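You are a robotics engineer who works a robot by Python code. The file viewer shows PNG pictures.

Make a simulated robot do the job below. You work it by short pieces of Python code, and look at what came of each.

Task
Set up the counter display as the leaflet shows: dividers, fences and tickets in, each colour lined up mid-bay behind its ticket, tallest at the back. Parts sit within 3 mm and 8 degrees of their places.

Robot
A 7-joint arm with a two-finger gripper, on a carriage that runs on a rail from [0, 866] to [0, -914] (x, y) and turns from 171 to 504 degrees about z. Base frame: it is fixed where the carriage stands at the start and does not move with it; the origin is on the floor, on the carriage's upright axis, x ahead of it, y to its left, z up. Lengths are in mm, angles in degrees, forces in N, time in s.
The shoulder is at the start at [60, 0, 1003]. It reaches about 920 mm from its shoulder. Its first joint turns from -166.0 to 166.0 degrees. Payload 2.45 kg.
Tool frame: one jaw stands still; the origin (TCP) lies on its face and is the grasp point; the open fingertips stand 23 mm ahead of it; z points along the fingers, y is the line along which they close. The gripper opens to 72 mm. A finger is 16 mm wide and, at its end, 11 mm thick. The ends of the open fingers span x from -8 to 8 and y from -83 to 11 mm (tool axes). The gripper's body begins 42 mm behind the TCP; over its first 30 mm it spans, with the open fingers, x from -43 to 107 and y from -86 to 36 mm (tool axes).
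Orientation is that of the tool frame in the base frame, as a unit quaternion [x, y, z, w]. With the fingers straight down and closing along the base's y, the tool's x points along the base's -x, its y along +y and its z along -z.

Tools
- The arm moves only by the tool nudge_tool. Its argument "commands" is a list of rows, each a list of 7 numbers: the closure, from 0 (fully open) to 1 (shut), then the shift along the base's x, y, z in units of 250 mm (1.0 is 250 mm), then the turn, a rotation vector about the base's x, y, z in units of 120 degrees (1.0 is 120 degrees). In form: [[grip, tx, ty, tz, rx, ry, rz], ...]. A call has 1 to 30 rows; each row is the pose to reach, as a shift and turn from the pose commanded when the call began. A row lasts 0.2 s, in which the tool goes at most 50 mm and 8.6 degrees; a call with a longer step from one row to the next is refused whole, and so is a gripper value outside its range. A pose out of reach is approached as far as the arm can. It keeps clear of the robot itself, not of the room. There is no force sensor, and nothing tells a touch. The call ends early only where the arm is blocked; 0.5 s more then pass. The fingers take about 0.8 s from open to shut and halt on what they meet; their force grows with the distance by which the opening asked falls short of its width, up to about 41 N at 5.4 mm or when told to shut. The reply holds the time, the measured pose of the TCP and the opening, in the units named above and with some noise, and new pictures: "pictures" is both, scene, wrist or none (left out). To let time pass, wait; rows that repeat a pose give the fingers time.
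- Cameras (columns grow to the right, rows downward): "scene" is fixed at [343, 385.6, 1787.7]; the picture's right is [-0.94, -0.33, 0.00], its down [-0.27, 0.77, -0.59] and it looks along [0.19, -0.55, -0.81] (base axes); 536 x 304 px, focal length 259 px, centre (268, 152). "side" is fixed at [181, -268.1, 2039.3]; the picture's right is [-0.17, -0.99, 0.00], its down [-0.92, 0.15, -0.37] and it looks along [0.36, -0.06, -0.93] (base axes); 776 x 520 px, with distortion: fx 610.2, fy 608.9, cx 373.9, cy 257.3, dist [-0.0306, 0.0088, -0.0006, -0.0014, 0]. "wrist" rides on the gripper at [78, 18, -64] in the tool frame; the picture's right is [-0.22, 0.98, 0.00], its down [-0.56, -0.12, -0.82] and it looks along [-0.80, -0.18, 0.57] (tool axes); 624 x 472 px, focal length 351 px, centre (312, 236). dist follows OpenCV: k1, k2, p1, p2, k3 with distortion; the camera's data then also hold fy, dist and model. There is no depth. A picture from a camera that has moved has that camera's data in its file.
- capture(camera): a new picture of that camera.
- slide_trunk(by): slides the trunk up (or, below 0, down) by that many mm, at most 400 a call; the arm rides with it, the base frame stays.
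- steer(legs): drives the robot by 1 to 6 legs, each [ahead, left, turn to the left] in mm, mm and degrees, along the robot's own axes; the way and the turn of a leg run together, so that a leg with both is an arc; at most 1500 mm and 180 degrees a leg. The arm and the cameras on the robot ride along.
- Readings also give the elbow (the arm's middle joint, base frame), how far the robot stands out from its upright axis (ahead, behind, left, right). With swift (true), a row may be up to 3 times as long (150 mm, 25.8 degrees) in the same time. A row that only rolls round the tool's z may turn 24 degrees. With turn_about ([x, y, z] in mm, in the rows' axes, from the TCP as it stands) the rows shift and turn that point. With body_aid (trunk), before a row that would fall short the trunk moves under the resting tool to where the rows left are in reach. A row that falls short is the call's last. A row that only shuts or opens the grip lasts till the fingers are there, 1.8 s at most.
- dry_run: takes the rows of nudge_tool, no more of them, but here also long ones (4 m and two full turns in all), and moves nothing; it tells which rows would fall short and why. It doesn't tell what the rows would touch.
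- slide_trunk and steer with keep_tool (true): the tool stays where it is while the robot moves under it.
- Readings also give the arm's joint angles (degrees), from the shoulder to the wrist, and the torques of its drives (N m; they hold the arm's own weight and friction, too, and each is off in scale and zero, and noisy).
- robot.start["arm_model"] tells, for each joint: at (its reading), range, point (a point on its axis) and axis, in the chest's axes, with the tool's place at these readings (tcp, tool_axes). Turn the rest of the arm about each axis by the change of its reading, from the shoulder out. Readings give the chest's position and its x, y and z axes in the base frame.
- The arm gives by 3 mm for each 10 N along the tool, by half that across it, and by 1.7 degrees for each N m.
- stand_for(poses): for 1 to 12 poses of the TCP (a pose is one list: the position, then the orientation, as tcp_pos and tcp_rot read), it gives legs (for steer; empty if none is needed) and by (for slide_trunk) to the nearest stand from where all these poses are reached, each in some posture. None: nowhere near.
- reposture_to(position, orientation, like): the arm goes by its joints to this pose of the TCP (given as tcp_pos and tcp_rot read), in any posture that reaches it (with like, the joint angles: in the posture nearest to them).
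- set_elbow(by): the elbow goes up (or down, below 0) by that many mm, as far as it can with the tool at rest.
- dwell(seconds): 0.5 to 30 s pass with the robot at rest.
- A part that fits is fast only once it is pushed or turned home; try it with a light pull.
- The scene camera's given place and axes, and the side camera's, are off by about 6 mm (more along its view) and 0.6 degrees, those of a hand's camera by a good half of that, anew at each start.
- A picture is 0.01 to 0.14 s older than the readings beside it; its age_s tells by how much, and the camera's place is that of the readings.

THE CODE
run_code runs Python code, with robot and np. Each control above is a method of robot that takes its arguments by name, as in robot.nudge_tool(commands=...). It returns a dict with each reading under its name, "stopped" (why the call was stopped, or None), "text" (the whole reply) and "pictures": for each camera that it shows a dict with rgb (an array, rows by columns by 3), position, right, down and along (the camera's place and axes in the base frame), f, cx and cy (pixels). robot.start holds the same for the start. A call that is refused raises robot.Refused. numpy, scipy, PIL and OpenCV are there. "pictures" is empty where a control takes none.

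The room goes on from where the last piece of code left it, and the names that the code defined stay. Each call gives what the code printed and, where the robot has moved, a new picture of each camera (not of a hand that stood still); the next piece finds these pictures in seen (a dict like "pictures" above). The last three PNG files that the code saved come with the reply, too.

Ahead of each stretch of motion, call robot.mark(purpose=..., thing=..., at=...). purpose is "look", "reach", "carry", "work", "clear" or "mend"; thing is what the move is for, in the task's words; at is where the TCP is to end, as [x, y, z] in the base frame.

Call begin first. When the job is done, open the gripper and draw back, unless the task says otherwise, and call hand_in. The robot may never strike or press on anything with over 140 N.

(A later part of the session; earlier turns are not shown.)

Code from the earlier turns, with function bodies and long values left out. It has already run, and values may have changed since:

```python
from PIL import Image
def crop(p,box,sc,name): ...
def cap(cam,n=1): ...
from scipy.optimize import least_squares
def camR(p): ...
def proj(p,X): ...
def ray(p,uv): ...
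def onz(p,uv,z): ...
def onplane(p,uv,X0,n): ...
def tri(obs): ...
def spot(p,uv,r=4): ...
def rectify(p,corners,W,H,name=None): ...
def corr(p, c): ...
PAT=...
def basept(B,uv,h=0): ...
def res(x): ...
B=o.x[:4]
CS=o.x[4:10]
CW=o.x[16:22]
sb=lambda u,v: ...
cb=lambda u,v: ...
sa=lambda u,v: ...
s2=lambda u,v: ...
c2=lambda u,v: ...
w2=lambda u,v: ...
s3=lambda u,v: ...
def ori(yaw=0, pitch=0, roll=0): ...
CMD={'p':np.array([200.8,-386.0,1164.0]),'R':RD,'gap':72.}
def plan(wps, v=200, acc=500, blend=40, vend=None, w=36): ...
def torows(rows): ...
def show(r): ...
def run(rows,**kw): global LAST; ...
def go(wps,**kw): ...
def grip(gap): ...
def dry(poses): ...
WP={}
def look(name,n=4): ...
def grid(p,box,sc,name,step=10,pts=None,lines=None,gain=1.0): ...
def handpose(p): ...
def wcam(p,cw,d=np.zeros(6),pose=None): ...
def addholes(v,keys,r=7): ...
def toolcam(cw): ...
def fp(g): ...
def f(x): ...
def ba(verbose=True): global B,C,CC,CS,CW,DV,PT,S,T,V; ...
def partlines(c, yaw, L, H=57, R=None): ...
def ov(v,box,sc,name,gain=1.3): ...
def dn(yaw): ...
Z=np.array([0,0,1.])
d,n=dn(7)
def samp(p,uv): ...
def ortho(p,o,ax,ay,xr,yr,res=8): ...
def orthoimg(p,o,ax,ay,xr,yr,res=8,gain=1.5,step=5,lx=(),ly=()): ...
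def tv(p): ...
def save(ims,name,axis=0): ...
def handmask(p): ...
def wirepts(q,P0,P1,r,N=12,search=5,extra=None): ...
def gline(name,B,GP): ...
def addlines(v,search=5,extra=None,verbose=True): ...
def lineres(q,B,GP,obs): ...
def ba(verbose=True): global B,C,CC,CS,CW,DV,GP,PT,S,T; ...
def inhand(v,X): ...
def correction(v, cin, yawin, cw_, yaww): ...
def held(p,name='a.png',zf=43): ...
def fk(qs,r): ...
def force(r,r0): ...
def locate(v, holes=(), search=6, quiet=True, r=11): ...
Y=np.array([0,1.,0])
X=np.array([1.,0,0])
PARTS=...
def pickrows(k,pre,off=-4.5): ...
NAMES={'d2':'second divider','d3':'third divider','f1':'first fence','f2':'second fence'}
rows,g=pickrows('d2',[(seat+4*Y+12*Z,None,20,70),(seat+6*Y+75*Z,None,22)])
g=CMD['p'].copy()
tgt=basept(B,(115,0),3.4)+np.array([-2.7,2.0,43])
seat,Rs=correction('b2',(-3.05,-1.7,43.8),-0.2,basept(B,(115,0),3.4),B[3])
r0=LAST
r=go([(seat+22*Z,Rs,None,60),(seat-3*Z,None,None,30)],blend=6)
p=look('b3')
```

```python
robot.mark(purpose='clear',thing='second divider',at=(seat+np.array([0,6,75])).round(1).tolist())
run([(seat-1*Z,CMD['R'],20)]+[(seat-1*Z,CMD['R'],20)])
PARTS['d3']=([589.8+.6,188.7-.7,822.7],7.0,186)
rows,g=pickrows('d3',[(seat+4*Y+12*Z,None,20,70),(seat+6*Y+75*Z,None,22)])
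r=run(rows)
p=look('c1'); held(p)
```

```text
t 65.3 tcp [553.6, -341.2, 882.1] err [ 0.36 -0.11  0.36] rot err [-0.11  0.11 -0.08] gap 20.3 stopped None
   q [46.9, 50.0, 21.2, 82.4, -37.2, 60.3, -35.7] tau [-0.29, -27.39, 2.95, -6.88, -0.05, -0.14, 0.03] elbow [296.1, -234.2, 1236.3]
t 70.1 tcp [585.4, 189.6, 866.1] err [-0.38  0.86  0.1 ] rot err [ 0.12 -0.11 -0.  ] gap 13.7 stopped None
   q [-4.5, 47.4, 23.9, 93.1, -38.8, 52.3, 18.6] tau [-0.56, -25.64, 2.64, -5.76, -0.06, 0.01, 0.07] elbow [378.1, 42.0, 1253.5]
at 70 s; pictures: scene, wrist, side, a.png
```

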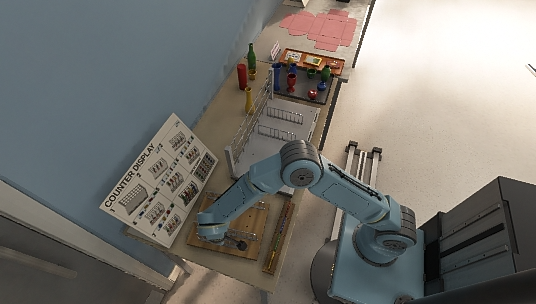

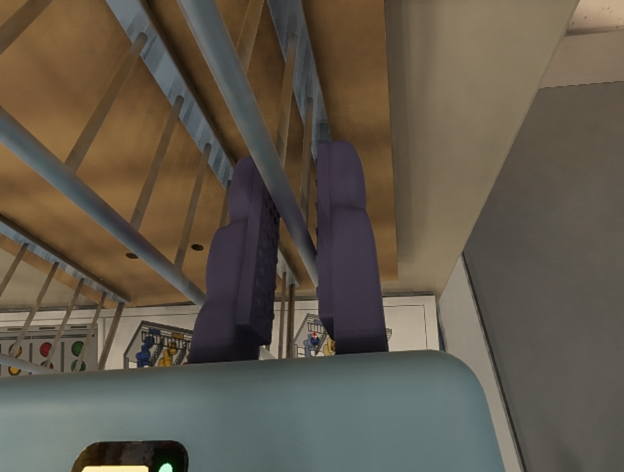

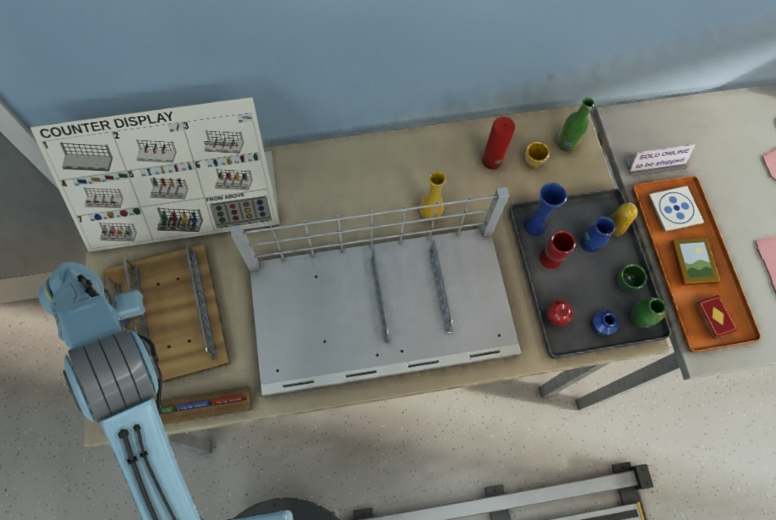

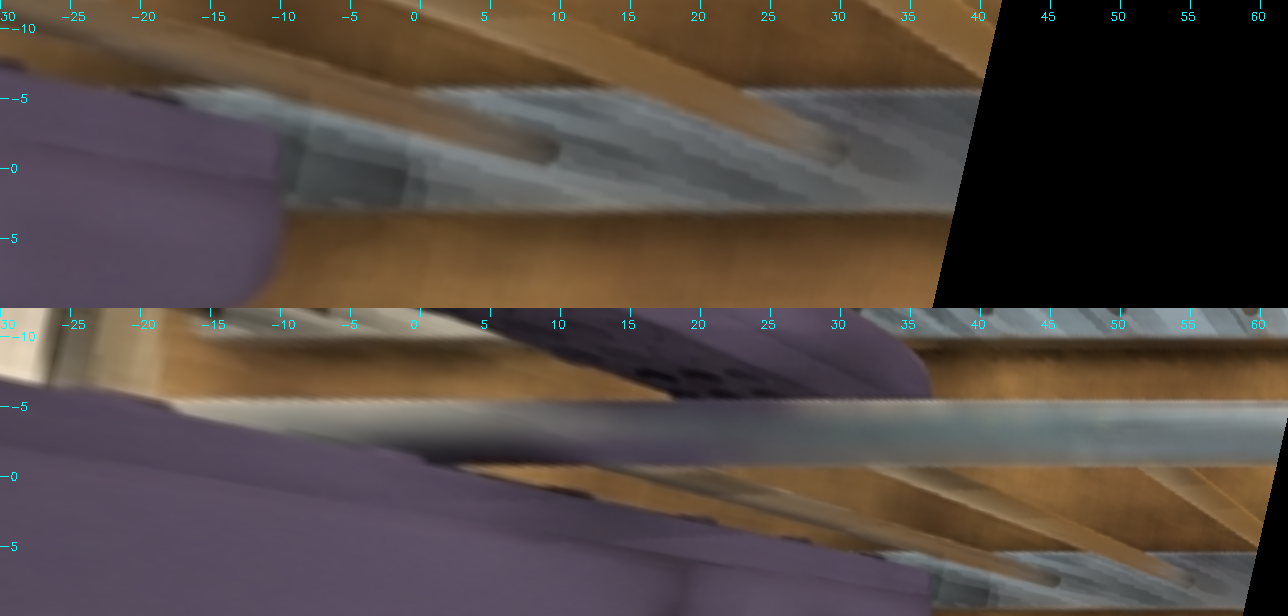

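```python
g=CMD['p']+0.9*n
r=run([(g,CMD['R'],12),(g,CMD['R'],0)])
tgt=basept(B,(115,125),3.4)+np.array([-1.4,2.0,43])
robot.mark(purpose='carry',thing='third divider',at=tgt.round(1).tolist())
r=go([(g+20*Z,None,None,50),(g+92*Z,None,None,160),((538,-30,968),ori(3)),(tgt+np.array([-8,50,80]),ori(0.3)),(tgt+32*Z,ori(0.0),None,120)],v=230,blend=50)
p=look('c2'); locate('c2',[],quiet=False); held(p)
```

```text
t 71.1 tcp [585.6, 189.6, 866.8] err [-0.07 -0.04  0.8 ] rot err [ 0.12 -0.11 -0.  ] gap 4.4 stopped None
   q [-4.6, 47.4, 23.8, 93.1, -38.8, 52.3, 18.7] tau [-0.61, -25.7, 2.98, -5.68, -0.04, -0.03, 0.07] elbow [378.1, 42.0, 1253.5]
t 75.5 tcp [556.4, -217.6, 913.1] err [ 1.2  -0.69 -0.44] rot err [-0.23  0.   -0.11] gap 4.4 stopped None
   q [38.2, 40.5, 21.9, 96.0, -34.1, 55.1, -22.2] tau [-0.47, -24.78, 2.5, -6.3, -0.07, -0.12, 0.08] elbow [296.8, -167.3, 1288.3]
c2 v0 6 -1.05; c2 v3 6 -0.53; c2 v4 4 0.22; c2 v5 4 -0.2; c2 h0 17 0.85; 
c2 v0 6 0.2; c2 v3 6 -0.3; c2 v4 5 0.25; c2 v5 4 -0.2; c2 h0 17 -0.05; 
c2 n 38 0 chi2 22.1 d [ 0.41 -0.55  0.51  0.01  0.04 -0.02] hand [ 556.47 -217.58  913.98] -cmd [ 1.27 -0.67  0.45] [-0.17 -0.03 -0.22] sd [0.21 0.2  0.23 0.05 0.09 0.06]
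at 76 s; pictures: scene, wrist, side, a.png
```

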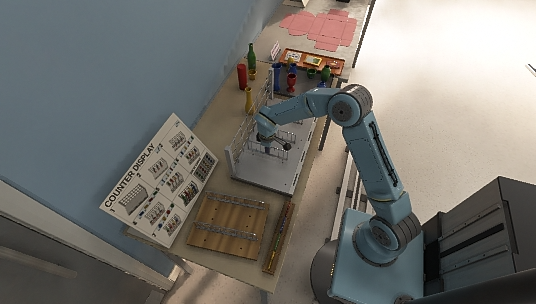

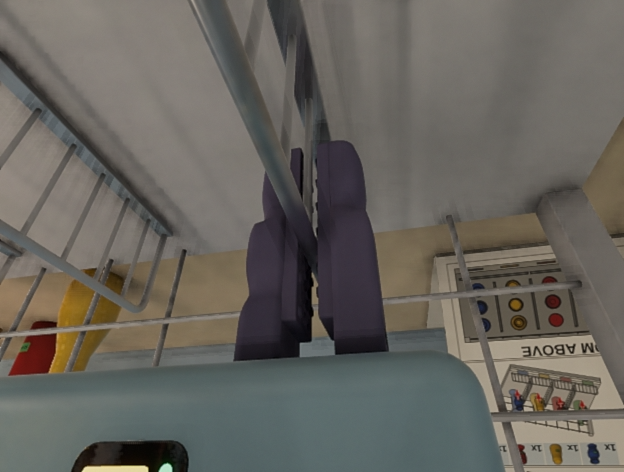

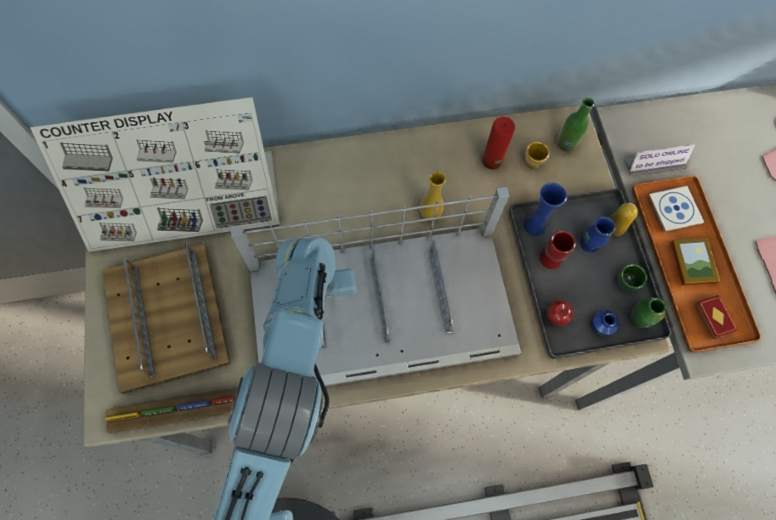

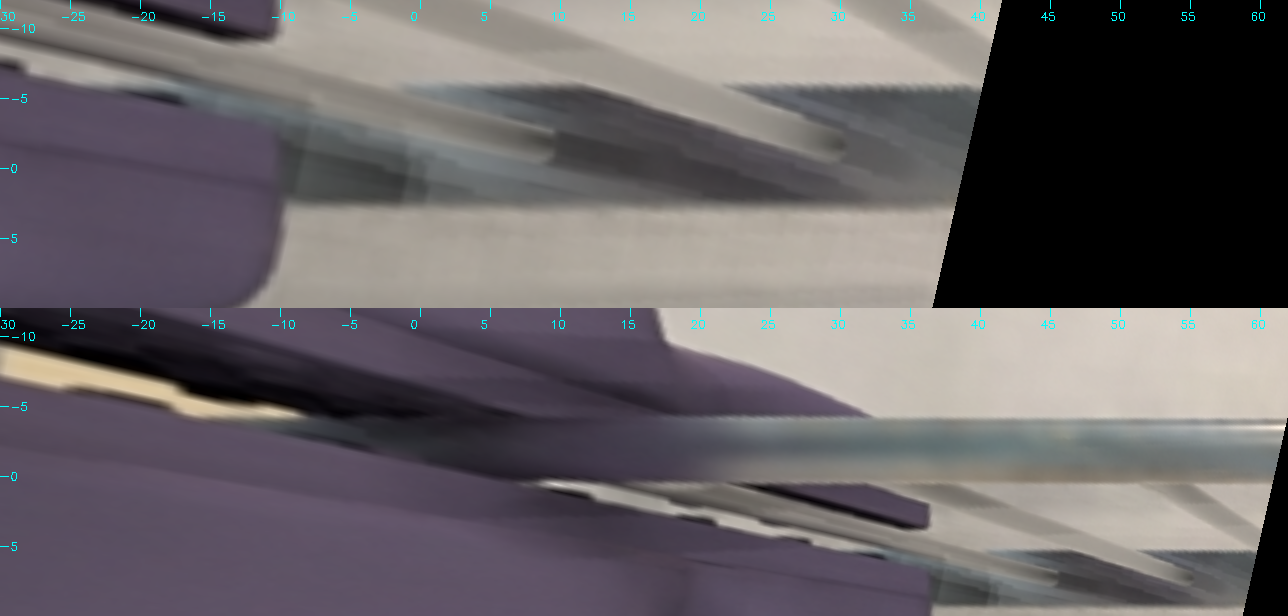

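```python
seat,Rs=correction('c2',(-2.05,-1.7,43.6),-0.15,basept(B,(115,125),3.4),B[3]); print(seat); r0=LAST
seat=seat+np.array([.3,-.2,0])
r=go([(seat+22*Z,Rs,None,60),(seat-3*Z,None,None,30)],blend=6); print(force(r,r0))
p=look('c3'); locate('c3',[]); held(p)
```

```text
shift [ -1.94   0.51 -31.85] dyaw 0.2
[ 553.26 -216.4   881.68]
t 78.7 tcp [554.1, -216.4, 881.9] err [0.54 0.2  3.22] rot err [-0.23 -0.11  0.26] gap 4.4 stopped None
   q [37.5, 43.1, 20.8, 97.5, -34.2, 50.3, -19.9] tau [-1.15, -20.2, 1.84, -4.66, 0.05, -0.41, 0.03] elbow [311.9, -174.1, 1275.1]
[-1.67 -0.17  9.35 -0.06  0.06 -0.02]


c3 n 13 0 chi2 25.0 d [ 0.99 -0.33 -0.    0.01  0.   -0.18] hand [ 553.95 -216.26  882.05] -cmd [0.38 0.34 3.37] [-0.17 -0.11 -0.06] sd [0.26 0.29 0.26 0.09 0.1  0.1 ]
at 79 s; pictures: scene, wrist, side, a.png
```

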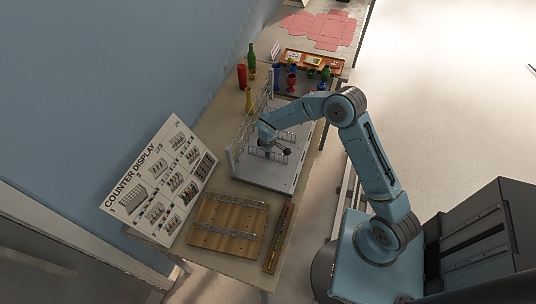

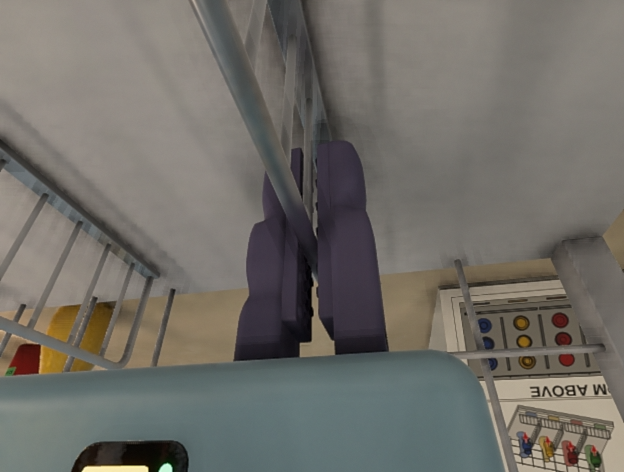

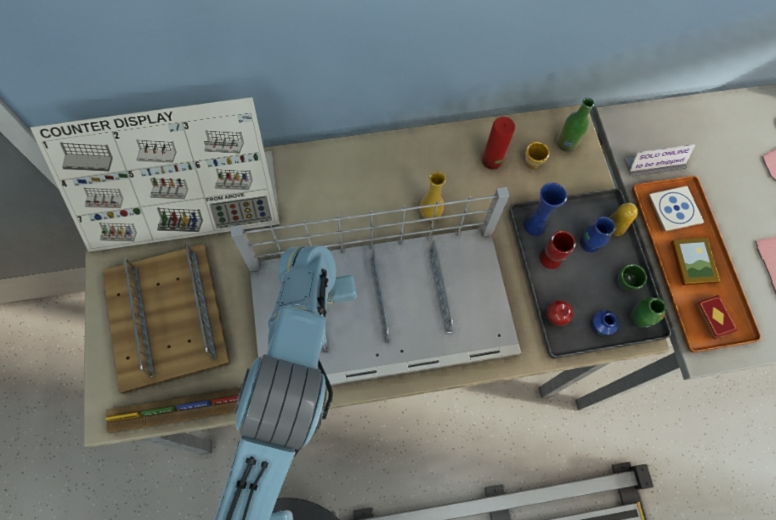

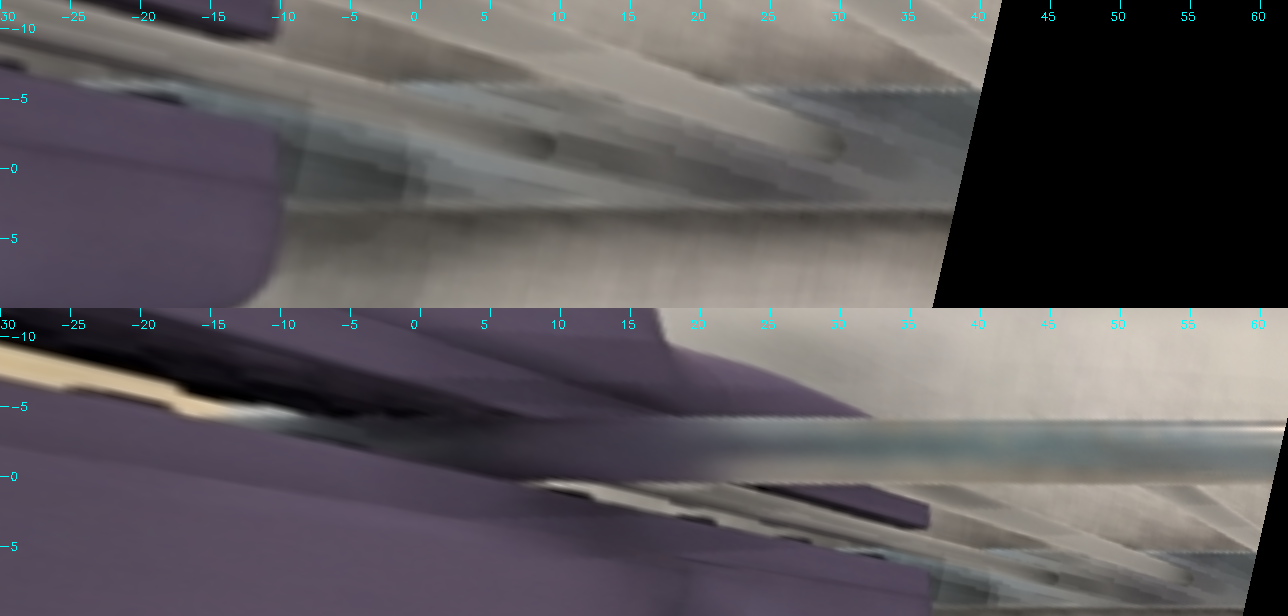

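```python
robot.mark(purpose='clear',thing='third divider',at=(seat+np.array([0,6,75])).round(1).tolist())
run([(seat-0*Z,CMD['R'],20)])
PARTS['f1']=([609.8+.3,21.8+.1,822.7],7.0,245)
rows,g=pickrows('f1',[(seat+4*Y+12*Z,None,20,70),(seat+6*Y+75*Z,None,22)],off=0)
r=run(rows)
p=look('d1'); held(p)
ex,ey=dn(B[3])
save([orthoimg(V[v],basept(B,(0,0)),-ey,-ex,rg,(-10,50),5.5,gain=1.3,step=10) for v,rg in(('a1',(-270,10)),('w0',(-270,10)),('w0',(-10,270)),('S',(-270,10)),('S',(-10,270)))],'b.png')
```

```text
t 79.5 tcp [554.0, -216.3, 881.4] err [ 0.44  0.3  -0.28] rot err [-0.23 -0.11  0.26] gap 20.1 stopped None
   q [37.5, 43.1, 20.7, 97.6, -34.2, 50.2, -19.8] tau [-0.11, -24.98, 2.64, -6.04, -0.07, -0.04, 0.01] elbow [311.9, -174.1, 1275.1]
t 83.7 tcp [610.6, 23.8, 865.5] err [ 0.66  0.61 -0.5 ] rot err [-0.24  0.21 -0.12] gap 13.8 stopped None
   q [12.4, 46.3, 22.8, 94.9, -37.8, 51.2, 1.5] tau [-0.43, -26.14, 2.41, -5.73, -0.1, -0.03, 0.09] elbow [375.0, -51.9, 1255.0]
at 84 s; pictures: scene, wrist, side, a.png, b.png
```

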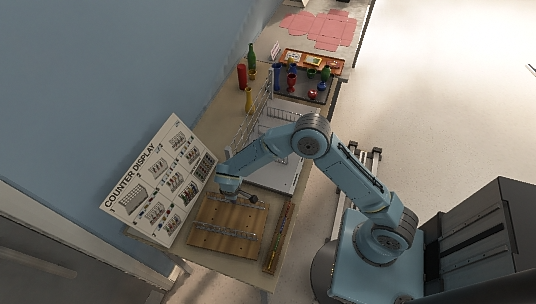

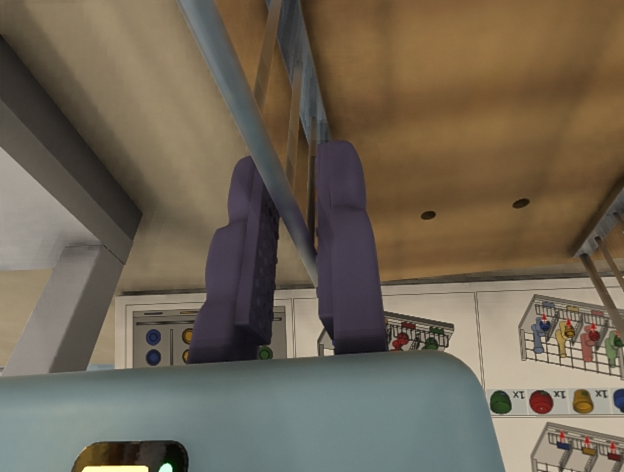

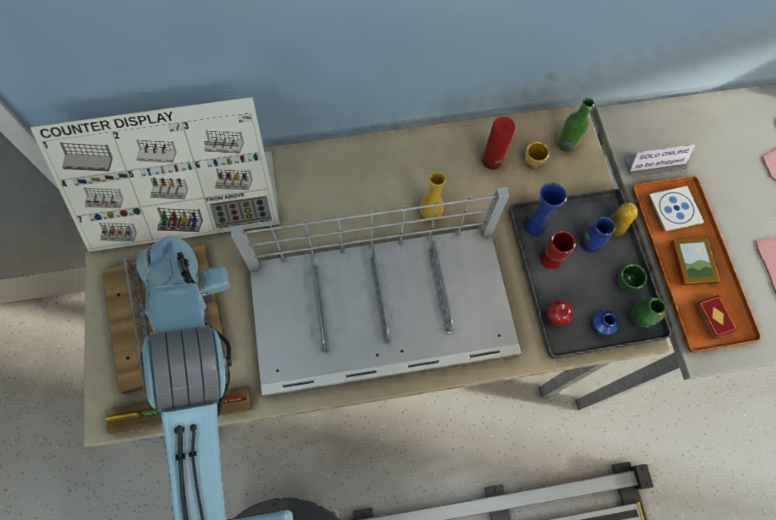

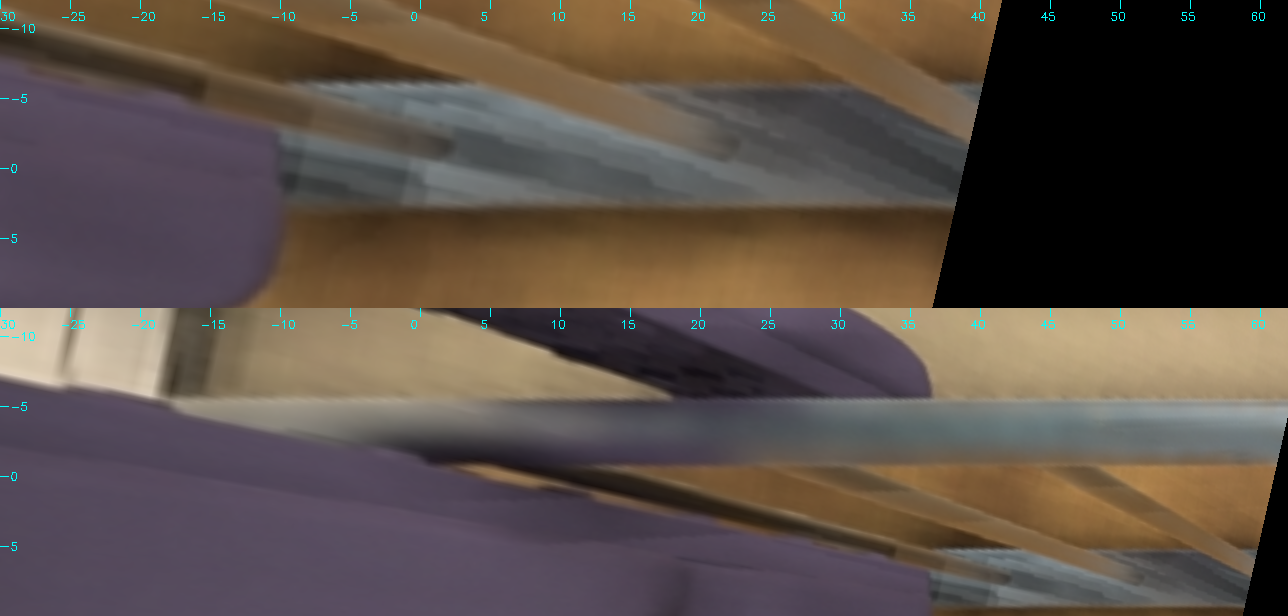

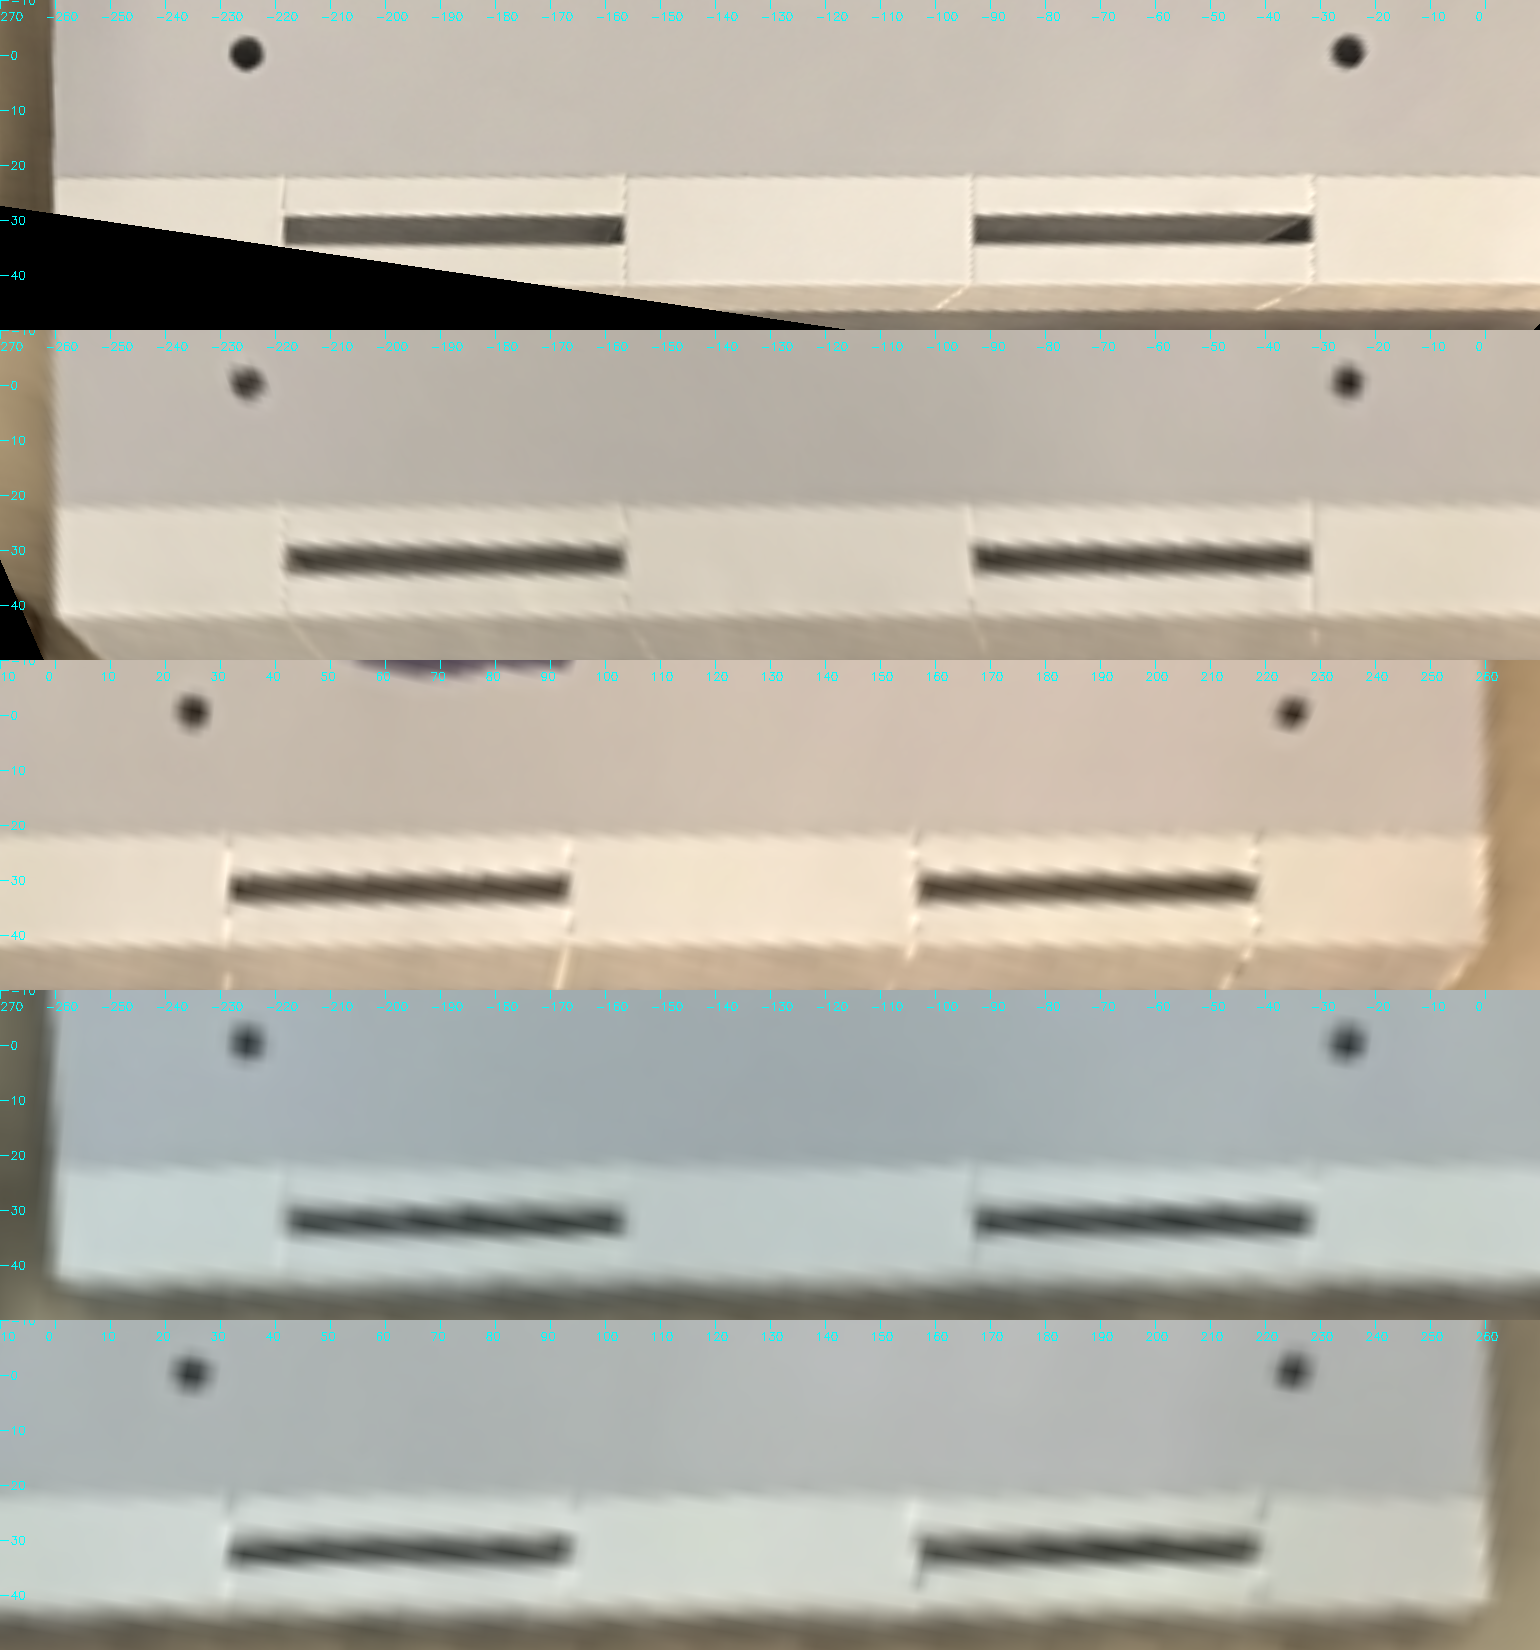

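```python
g=CMD['p']+0.8*n
r=run([(g,CMD['R'],12),(g,CMD['R'],0)])
for k in PAT: PAT[k]=({'F':0.45,'f':44.5,'b':184.7}[k[0]],PAT[k][1])
tgt=basept(B,(0.45,-125),3.4)+np.array([1.7,-1.4,43])
robot.mark(purpose='carry',thing='first fence',at=tgt.round(1).tolist())
r=go([(g+20*Z,None,None,50),(g+75*Z,None,None,160),((500,-40,975),ori(-22)),((440,-300,975),ori(-78)),(tgt+np.array([-3,30,80]),ori(-90)),(tgt+32*Z,ori(-90.1),None,120)],v=230,blend=50,w=40)
p=look('d2'); V['d2']=wcam(p,CW); held(p)
def baseov(v,name,xr=(-270,270),yr=(-60,60),res=5.5):
    im=orthoimg(V[v],basept(B,(0,0)),-ey,-ex,xr,yr,res,gain=1.3,step=10,lx=[x for x in[-260,-218.3,-156.7,-93.3,-31.7,31.7,93.3,156.7,218.3,260] if xr[0]<x<xr[1]],ly=[22,29.2,34.4,42]); Image.fromarray(im).save(name)
baseov('d2','b.png',(90,270),(-60,50),8)
```

```text
t 84.7 tcp [610.5, 23.1, 865.8] err [ 0.66 -0.88 -0.2 ] rot err [-0.24  0.21 -0.12] gap 4.4 stopped None
   q [12.3, 46.3, 22.8, 95.0, -37.7, 51.1, 1.7] tau [-0.85, -25.39, 2.97, -6.06, -0.08, 0.04, 0.02] elbow [375.5, -53.8, 1257.1]
t 89.6 tcp [442.8, -470.8, 915.1] err [-0.22 -0.83  1.56] rot err [ 0.    0.16 -0.06] gap 4.4 stopped None
   q [50.6, 46.5, -0.4, 79.2, -16.9, 63.7, 21.9] tau [-0.14, -28.56, -0.1, -7.09, 0.06, -0.04, 0.04] elbow [258.9, -248.4, 1255.8]
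at 90 s; pictures: scene, wrist, side, a.png, b.png
```

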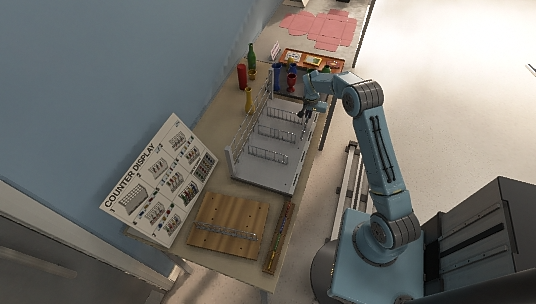

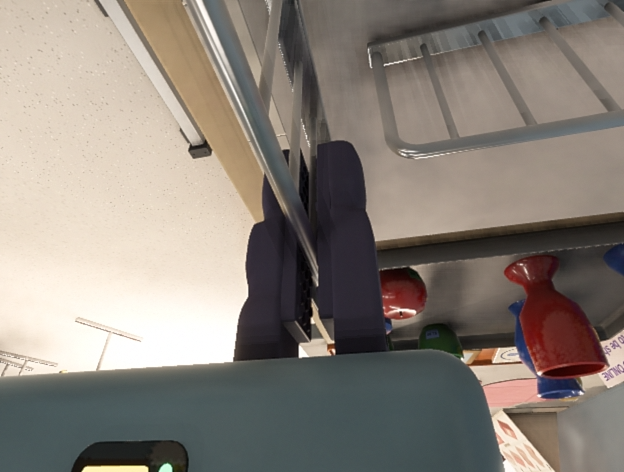

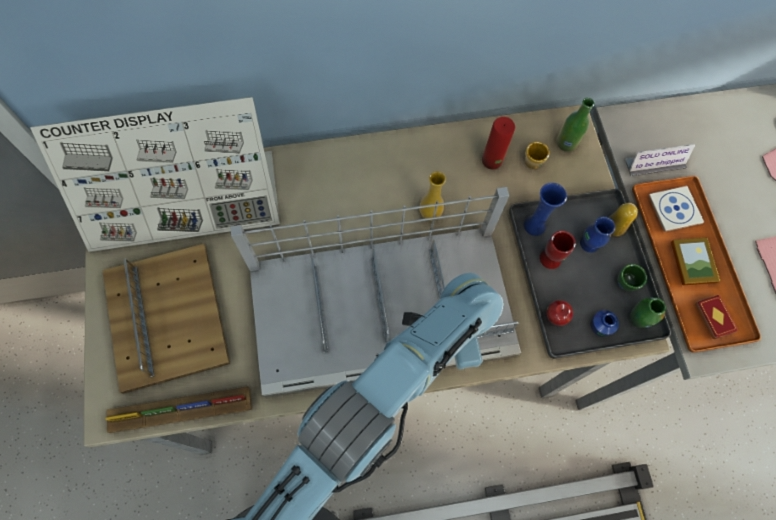

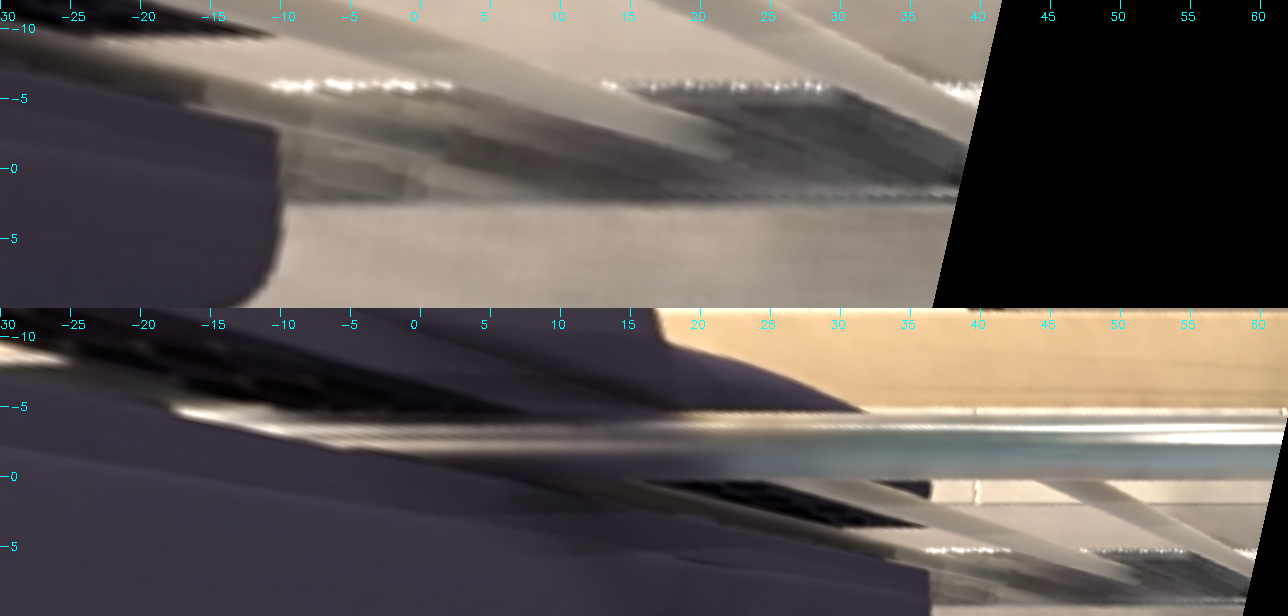

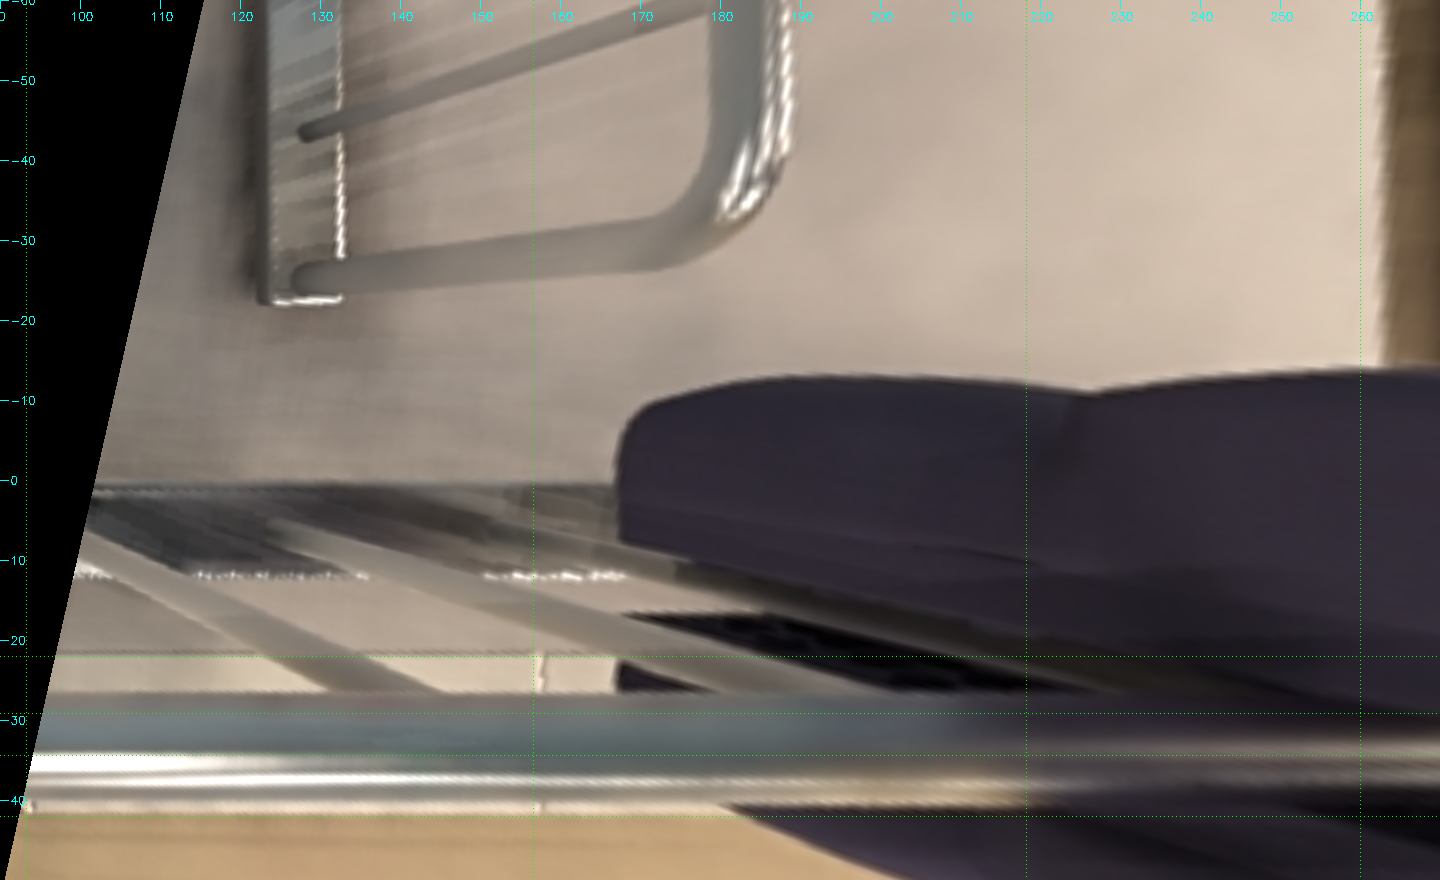

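```python
def tobase(P): P=np.array(P)-B[:3]; return np.array([P@ex,P@ey,P[2]])
def refit(v,meas):
    # meas: (a,b) as read in the plan picture, height of the feature, true a or None, true b or None, sigma
    p=WP[v]; uv=[proj(V[v],basept(B,(-m[1],-m[0])))[0] for m in meas]
    def f(x):
        q=wcam(p,CW,x); r=list(x/[.8,.8,.8,.1,.1,.1])
        for u,m in zip(uv,meas):
            w=tobase(onz(q,u,B[2]+m[2]))
            if m[3] is not None: r.append((-w[1]-m[3])/m[5])
            if m[4] is not None: r.append((-w[0]-m[4])/m[5])
        return np.array(r)
    o=least_squares(f,np.zeros(6)); V[v]=wcam(p,CW,o.x); t,R=V[v]['hand']
    print(v,'res',o.fun[6:],'d',o.x,'hand',t,'-cmd',t-p['cmd']['p'],np.degrees((R*p['cmd']['R'].inv()).as_rotvec()),'sd',np.sqrt(np.diag(np.linalg.inv(o.jac.T@o.jac))))
refit('d2',[(105,21.5,0,None,21.9,.25),(160,21.5,0,None,21.9,.25),(96,41.6,0,None,41.8,.25),(180,41.6,0,None,41.8,.25),(157.8,24,0,156.6,None,.3),(94.1,41,0,93.4,None,.4),(262.7,-20,0,260,None,.6),(262.5,-55,0,260,None,.6),(128.2,-22.1,3.2,125,-21.6,.6)])
seat,Rs=correction('d2',(1.45,-1.8,42.5),-0.1,basept(B,(0.45,-125),3.4),B[3]+90); print(seat)
```

```text
d2 res [-0.17 -0.28  0.14 -0.09 -0.34 -0.3   0.71  0.32  0.53  0.44] d [-0.56  0.45 -0.98  0.06  0.03  0.01] hand [ 441.82 -469.53  914.05] -cmd [-1.19  0.44  0.51] [ 0.12  0.17 -0.09] sd [0.23 0.34 0.41 0.09 0.1  0.09]
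shift [  1.42  -0.58 -33.02] dyaw 0.12
[ 444.43 -470.55  880.52]
at 90 s; pictures: none, as the robot has not moved
```

```python
Sn=cap('side',6); Sq=corr(Sn,CS); c=np.array(PARTS['f1'][0]); off=[]
for s_ in(100,-100):
    u=spot(Sn,proj(Sq,c+s_*d-3.2*Z)[0],3); w=onz(Sq,u,819.5); off.append((w-c)@d); print((w-c)@d,(w-c)@n)
assert abs(np.mean(off))<1.5
r0=LAST
r=go([(seat+22*Z,Rs,None,60),(seat-3*Z,None,None,30)],blend=6); print(force(r,r0))
p=look('d3'); V['d3']=wcam(p,CW); held(p); baseov('d3','b.png',(90,270),(-60,50),8)
```

```text
100.0397733372247 0.11442248465912261
-100.46650751422706 0.030317064046799538
t 92.9 tcp [444.4, -469.7, 881.9] err [-0.03  0.85  4.38] rot err [-0.    0.16 -0.19] gap 4.4 stopped None
   q [51.3, 49.4, 1.0, 79.8, -16.9, 59.6, 24.1] tau [-0.08, -23.34, 0.9, -5.56, 0.03, 0.08, -0.09] elbow [269.1, -260.8, 1237.0]
[-2.73  2.92  7.72 -0.79 -0.45 -0.17]
at 93 s; pictures: scene, wrist, side, a.png, b.png
```

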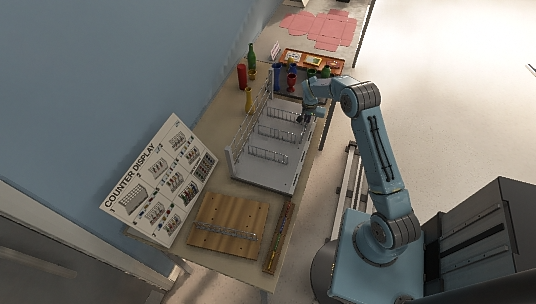

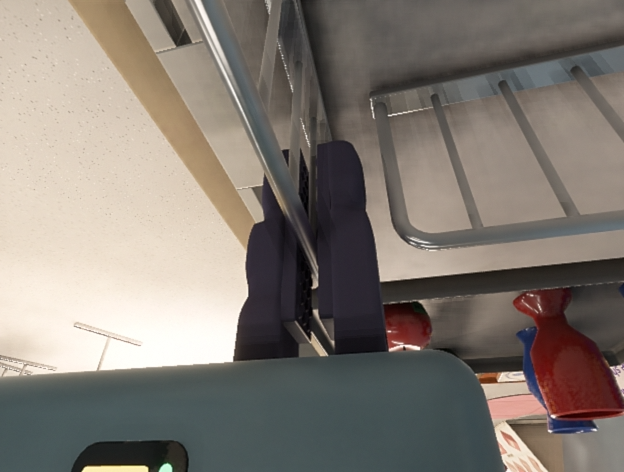

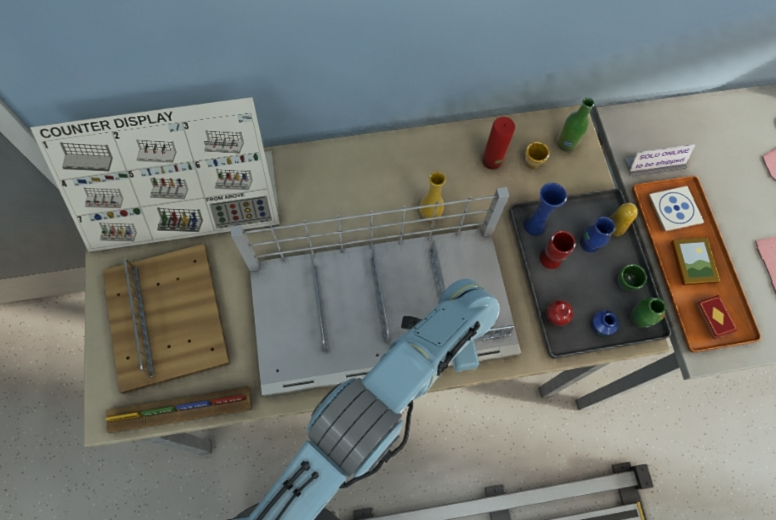

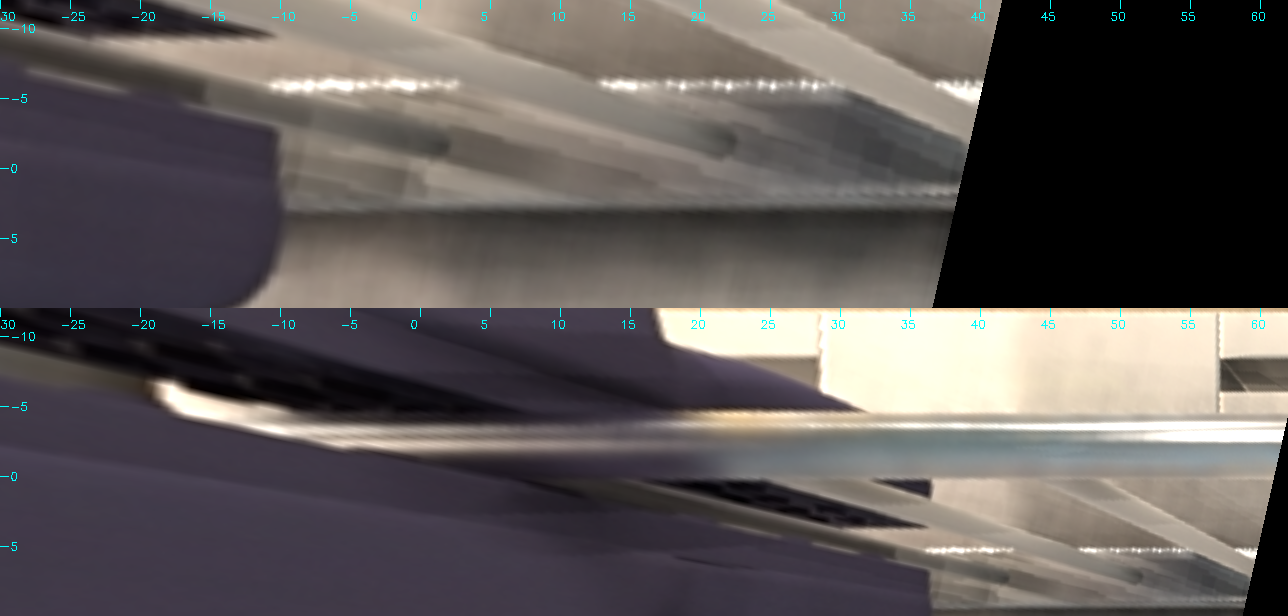

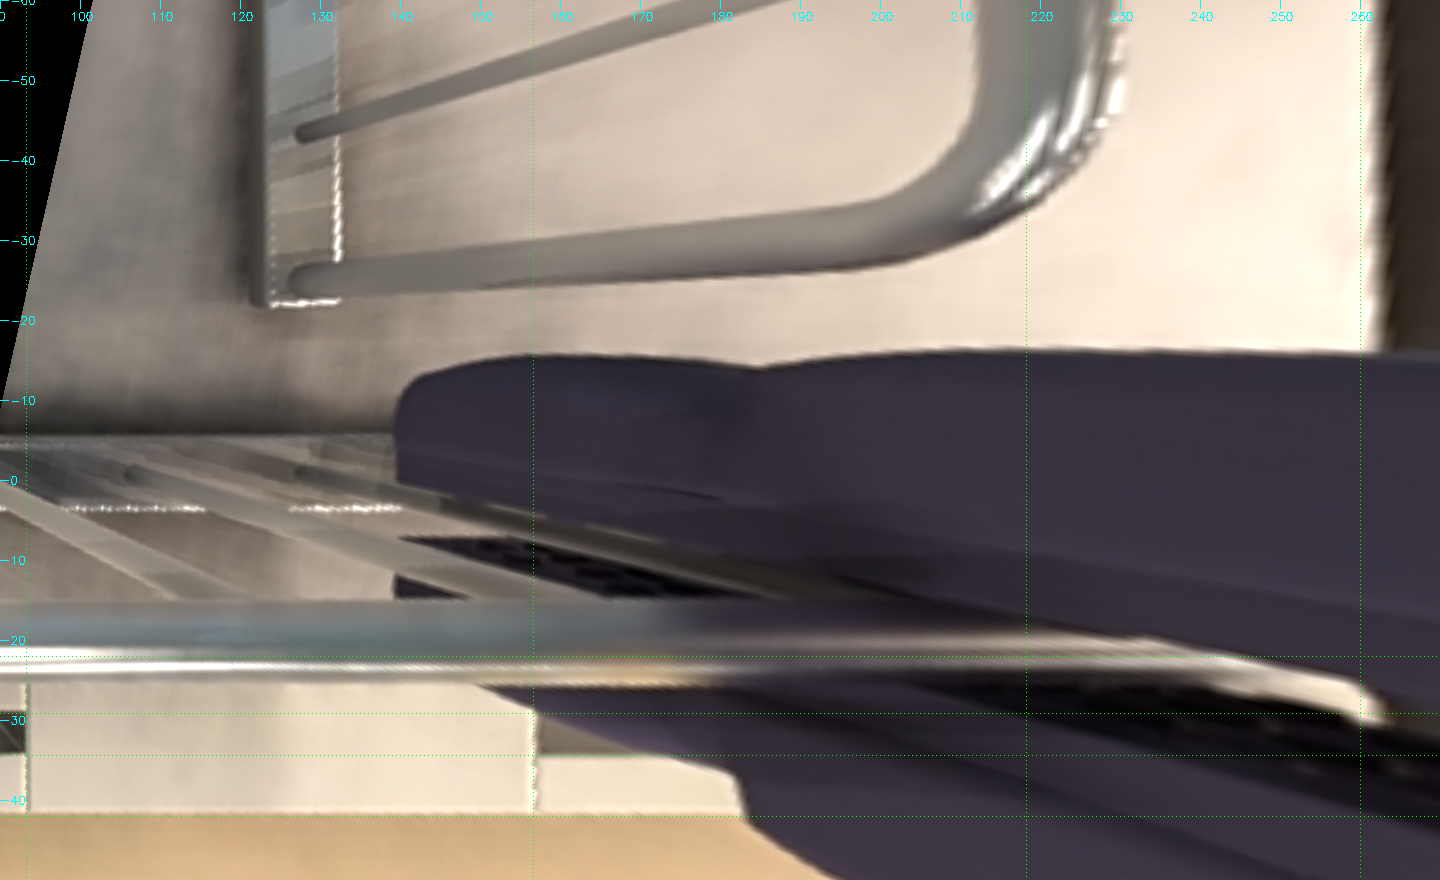

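```python
robot.mark(purpose='clear',thing='first fence',at=(seat+np.array([3,0,70])).round(1).tolist())
run([(seat,CMD['R'],20)])
PARTS['f2']=([594.9+.3,147.0+.2,822.7],7.0,245)
rows,g=pickrows('f2',[(seat+2.5*X+12*Z,None,20,70),(seat+3*X+75*Z,None,22)],off=0)
print(len(rows)); r=run(rows)
p=look('e1'); held(p)
```

```text
t 93.6 tcp [444.3, -470.8, 880.6] err [-0.13 -0.25  0.08] rot err [ 0.24  0.08 -0.11] gap 19.8 stopped None
   q [51.4, 49.4, 1.0, 79.9, -16.9, 59.4, 24.1] tau [-0.5, -28.2, -0.22, -6.61, -0.08, 0.0, 0.04] elbow [269.1, -260.8, 1237.0]
24
t 98.8 tcp [595.3, 149.4, 867.1] err [0.26 0.91 1.1 ] rot err [-0.02  0.34 -0.  ] gap 13.7 stopped None
   q [-0.6, 46.9, 23.3, 93.6, -38.0, 52.2, 13.9] tau [-0.66, -26.36, 2.78, -5.67, -0.03, 0.06, 0.05] elbow [381.6, 20.4, 1252.1]
at 99 s; pictures: scene, wrist, side, a.png
```

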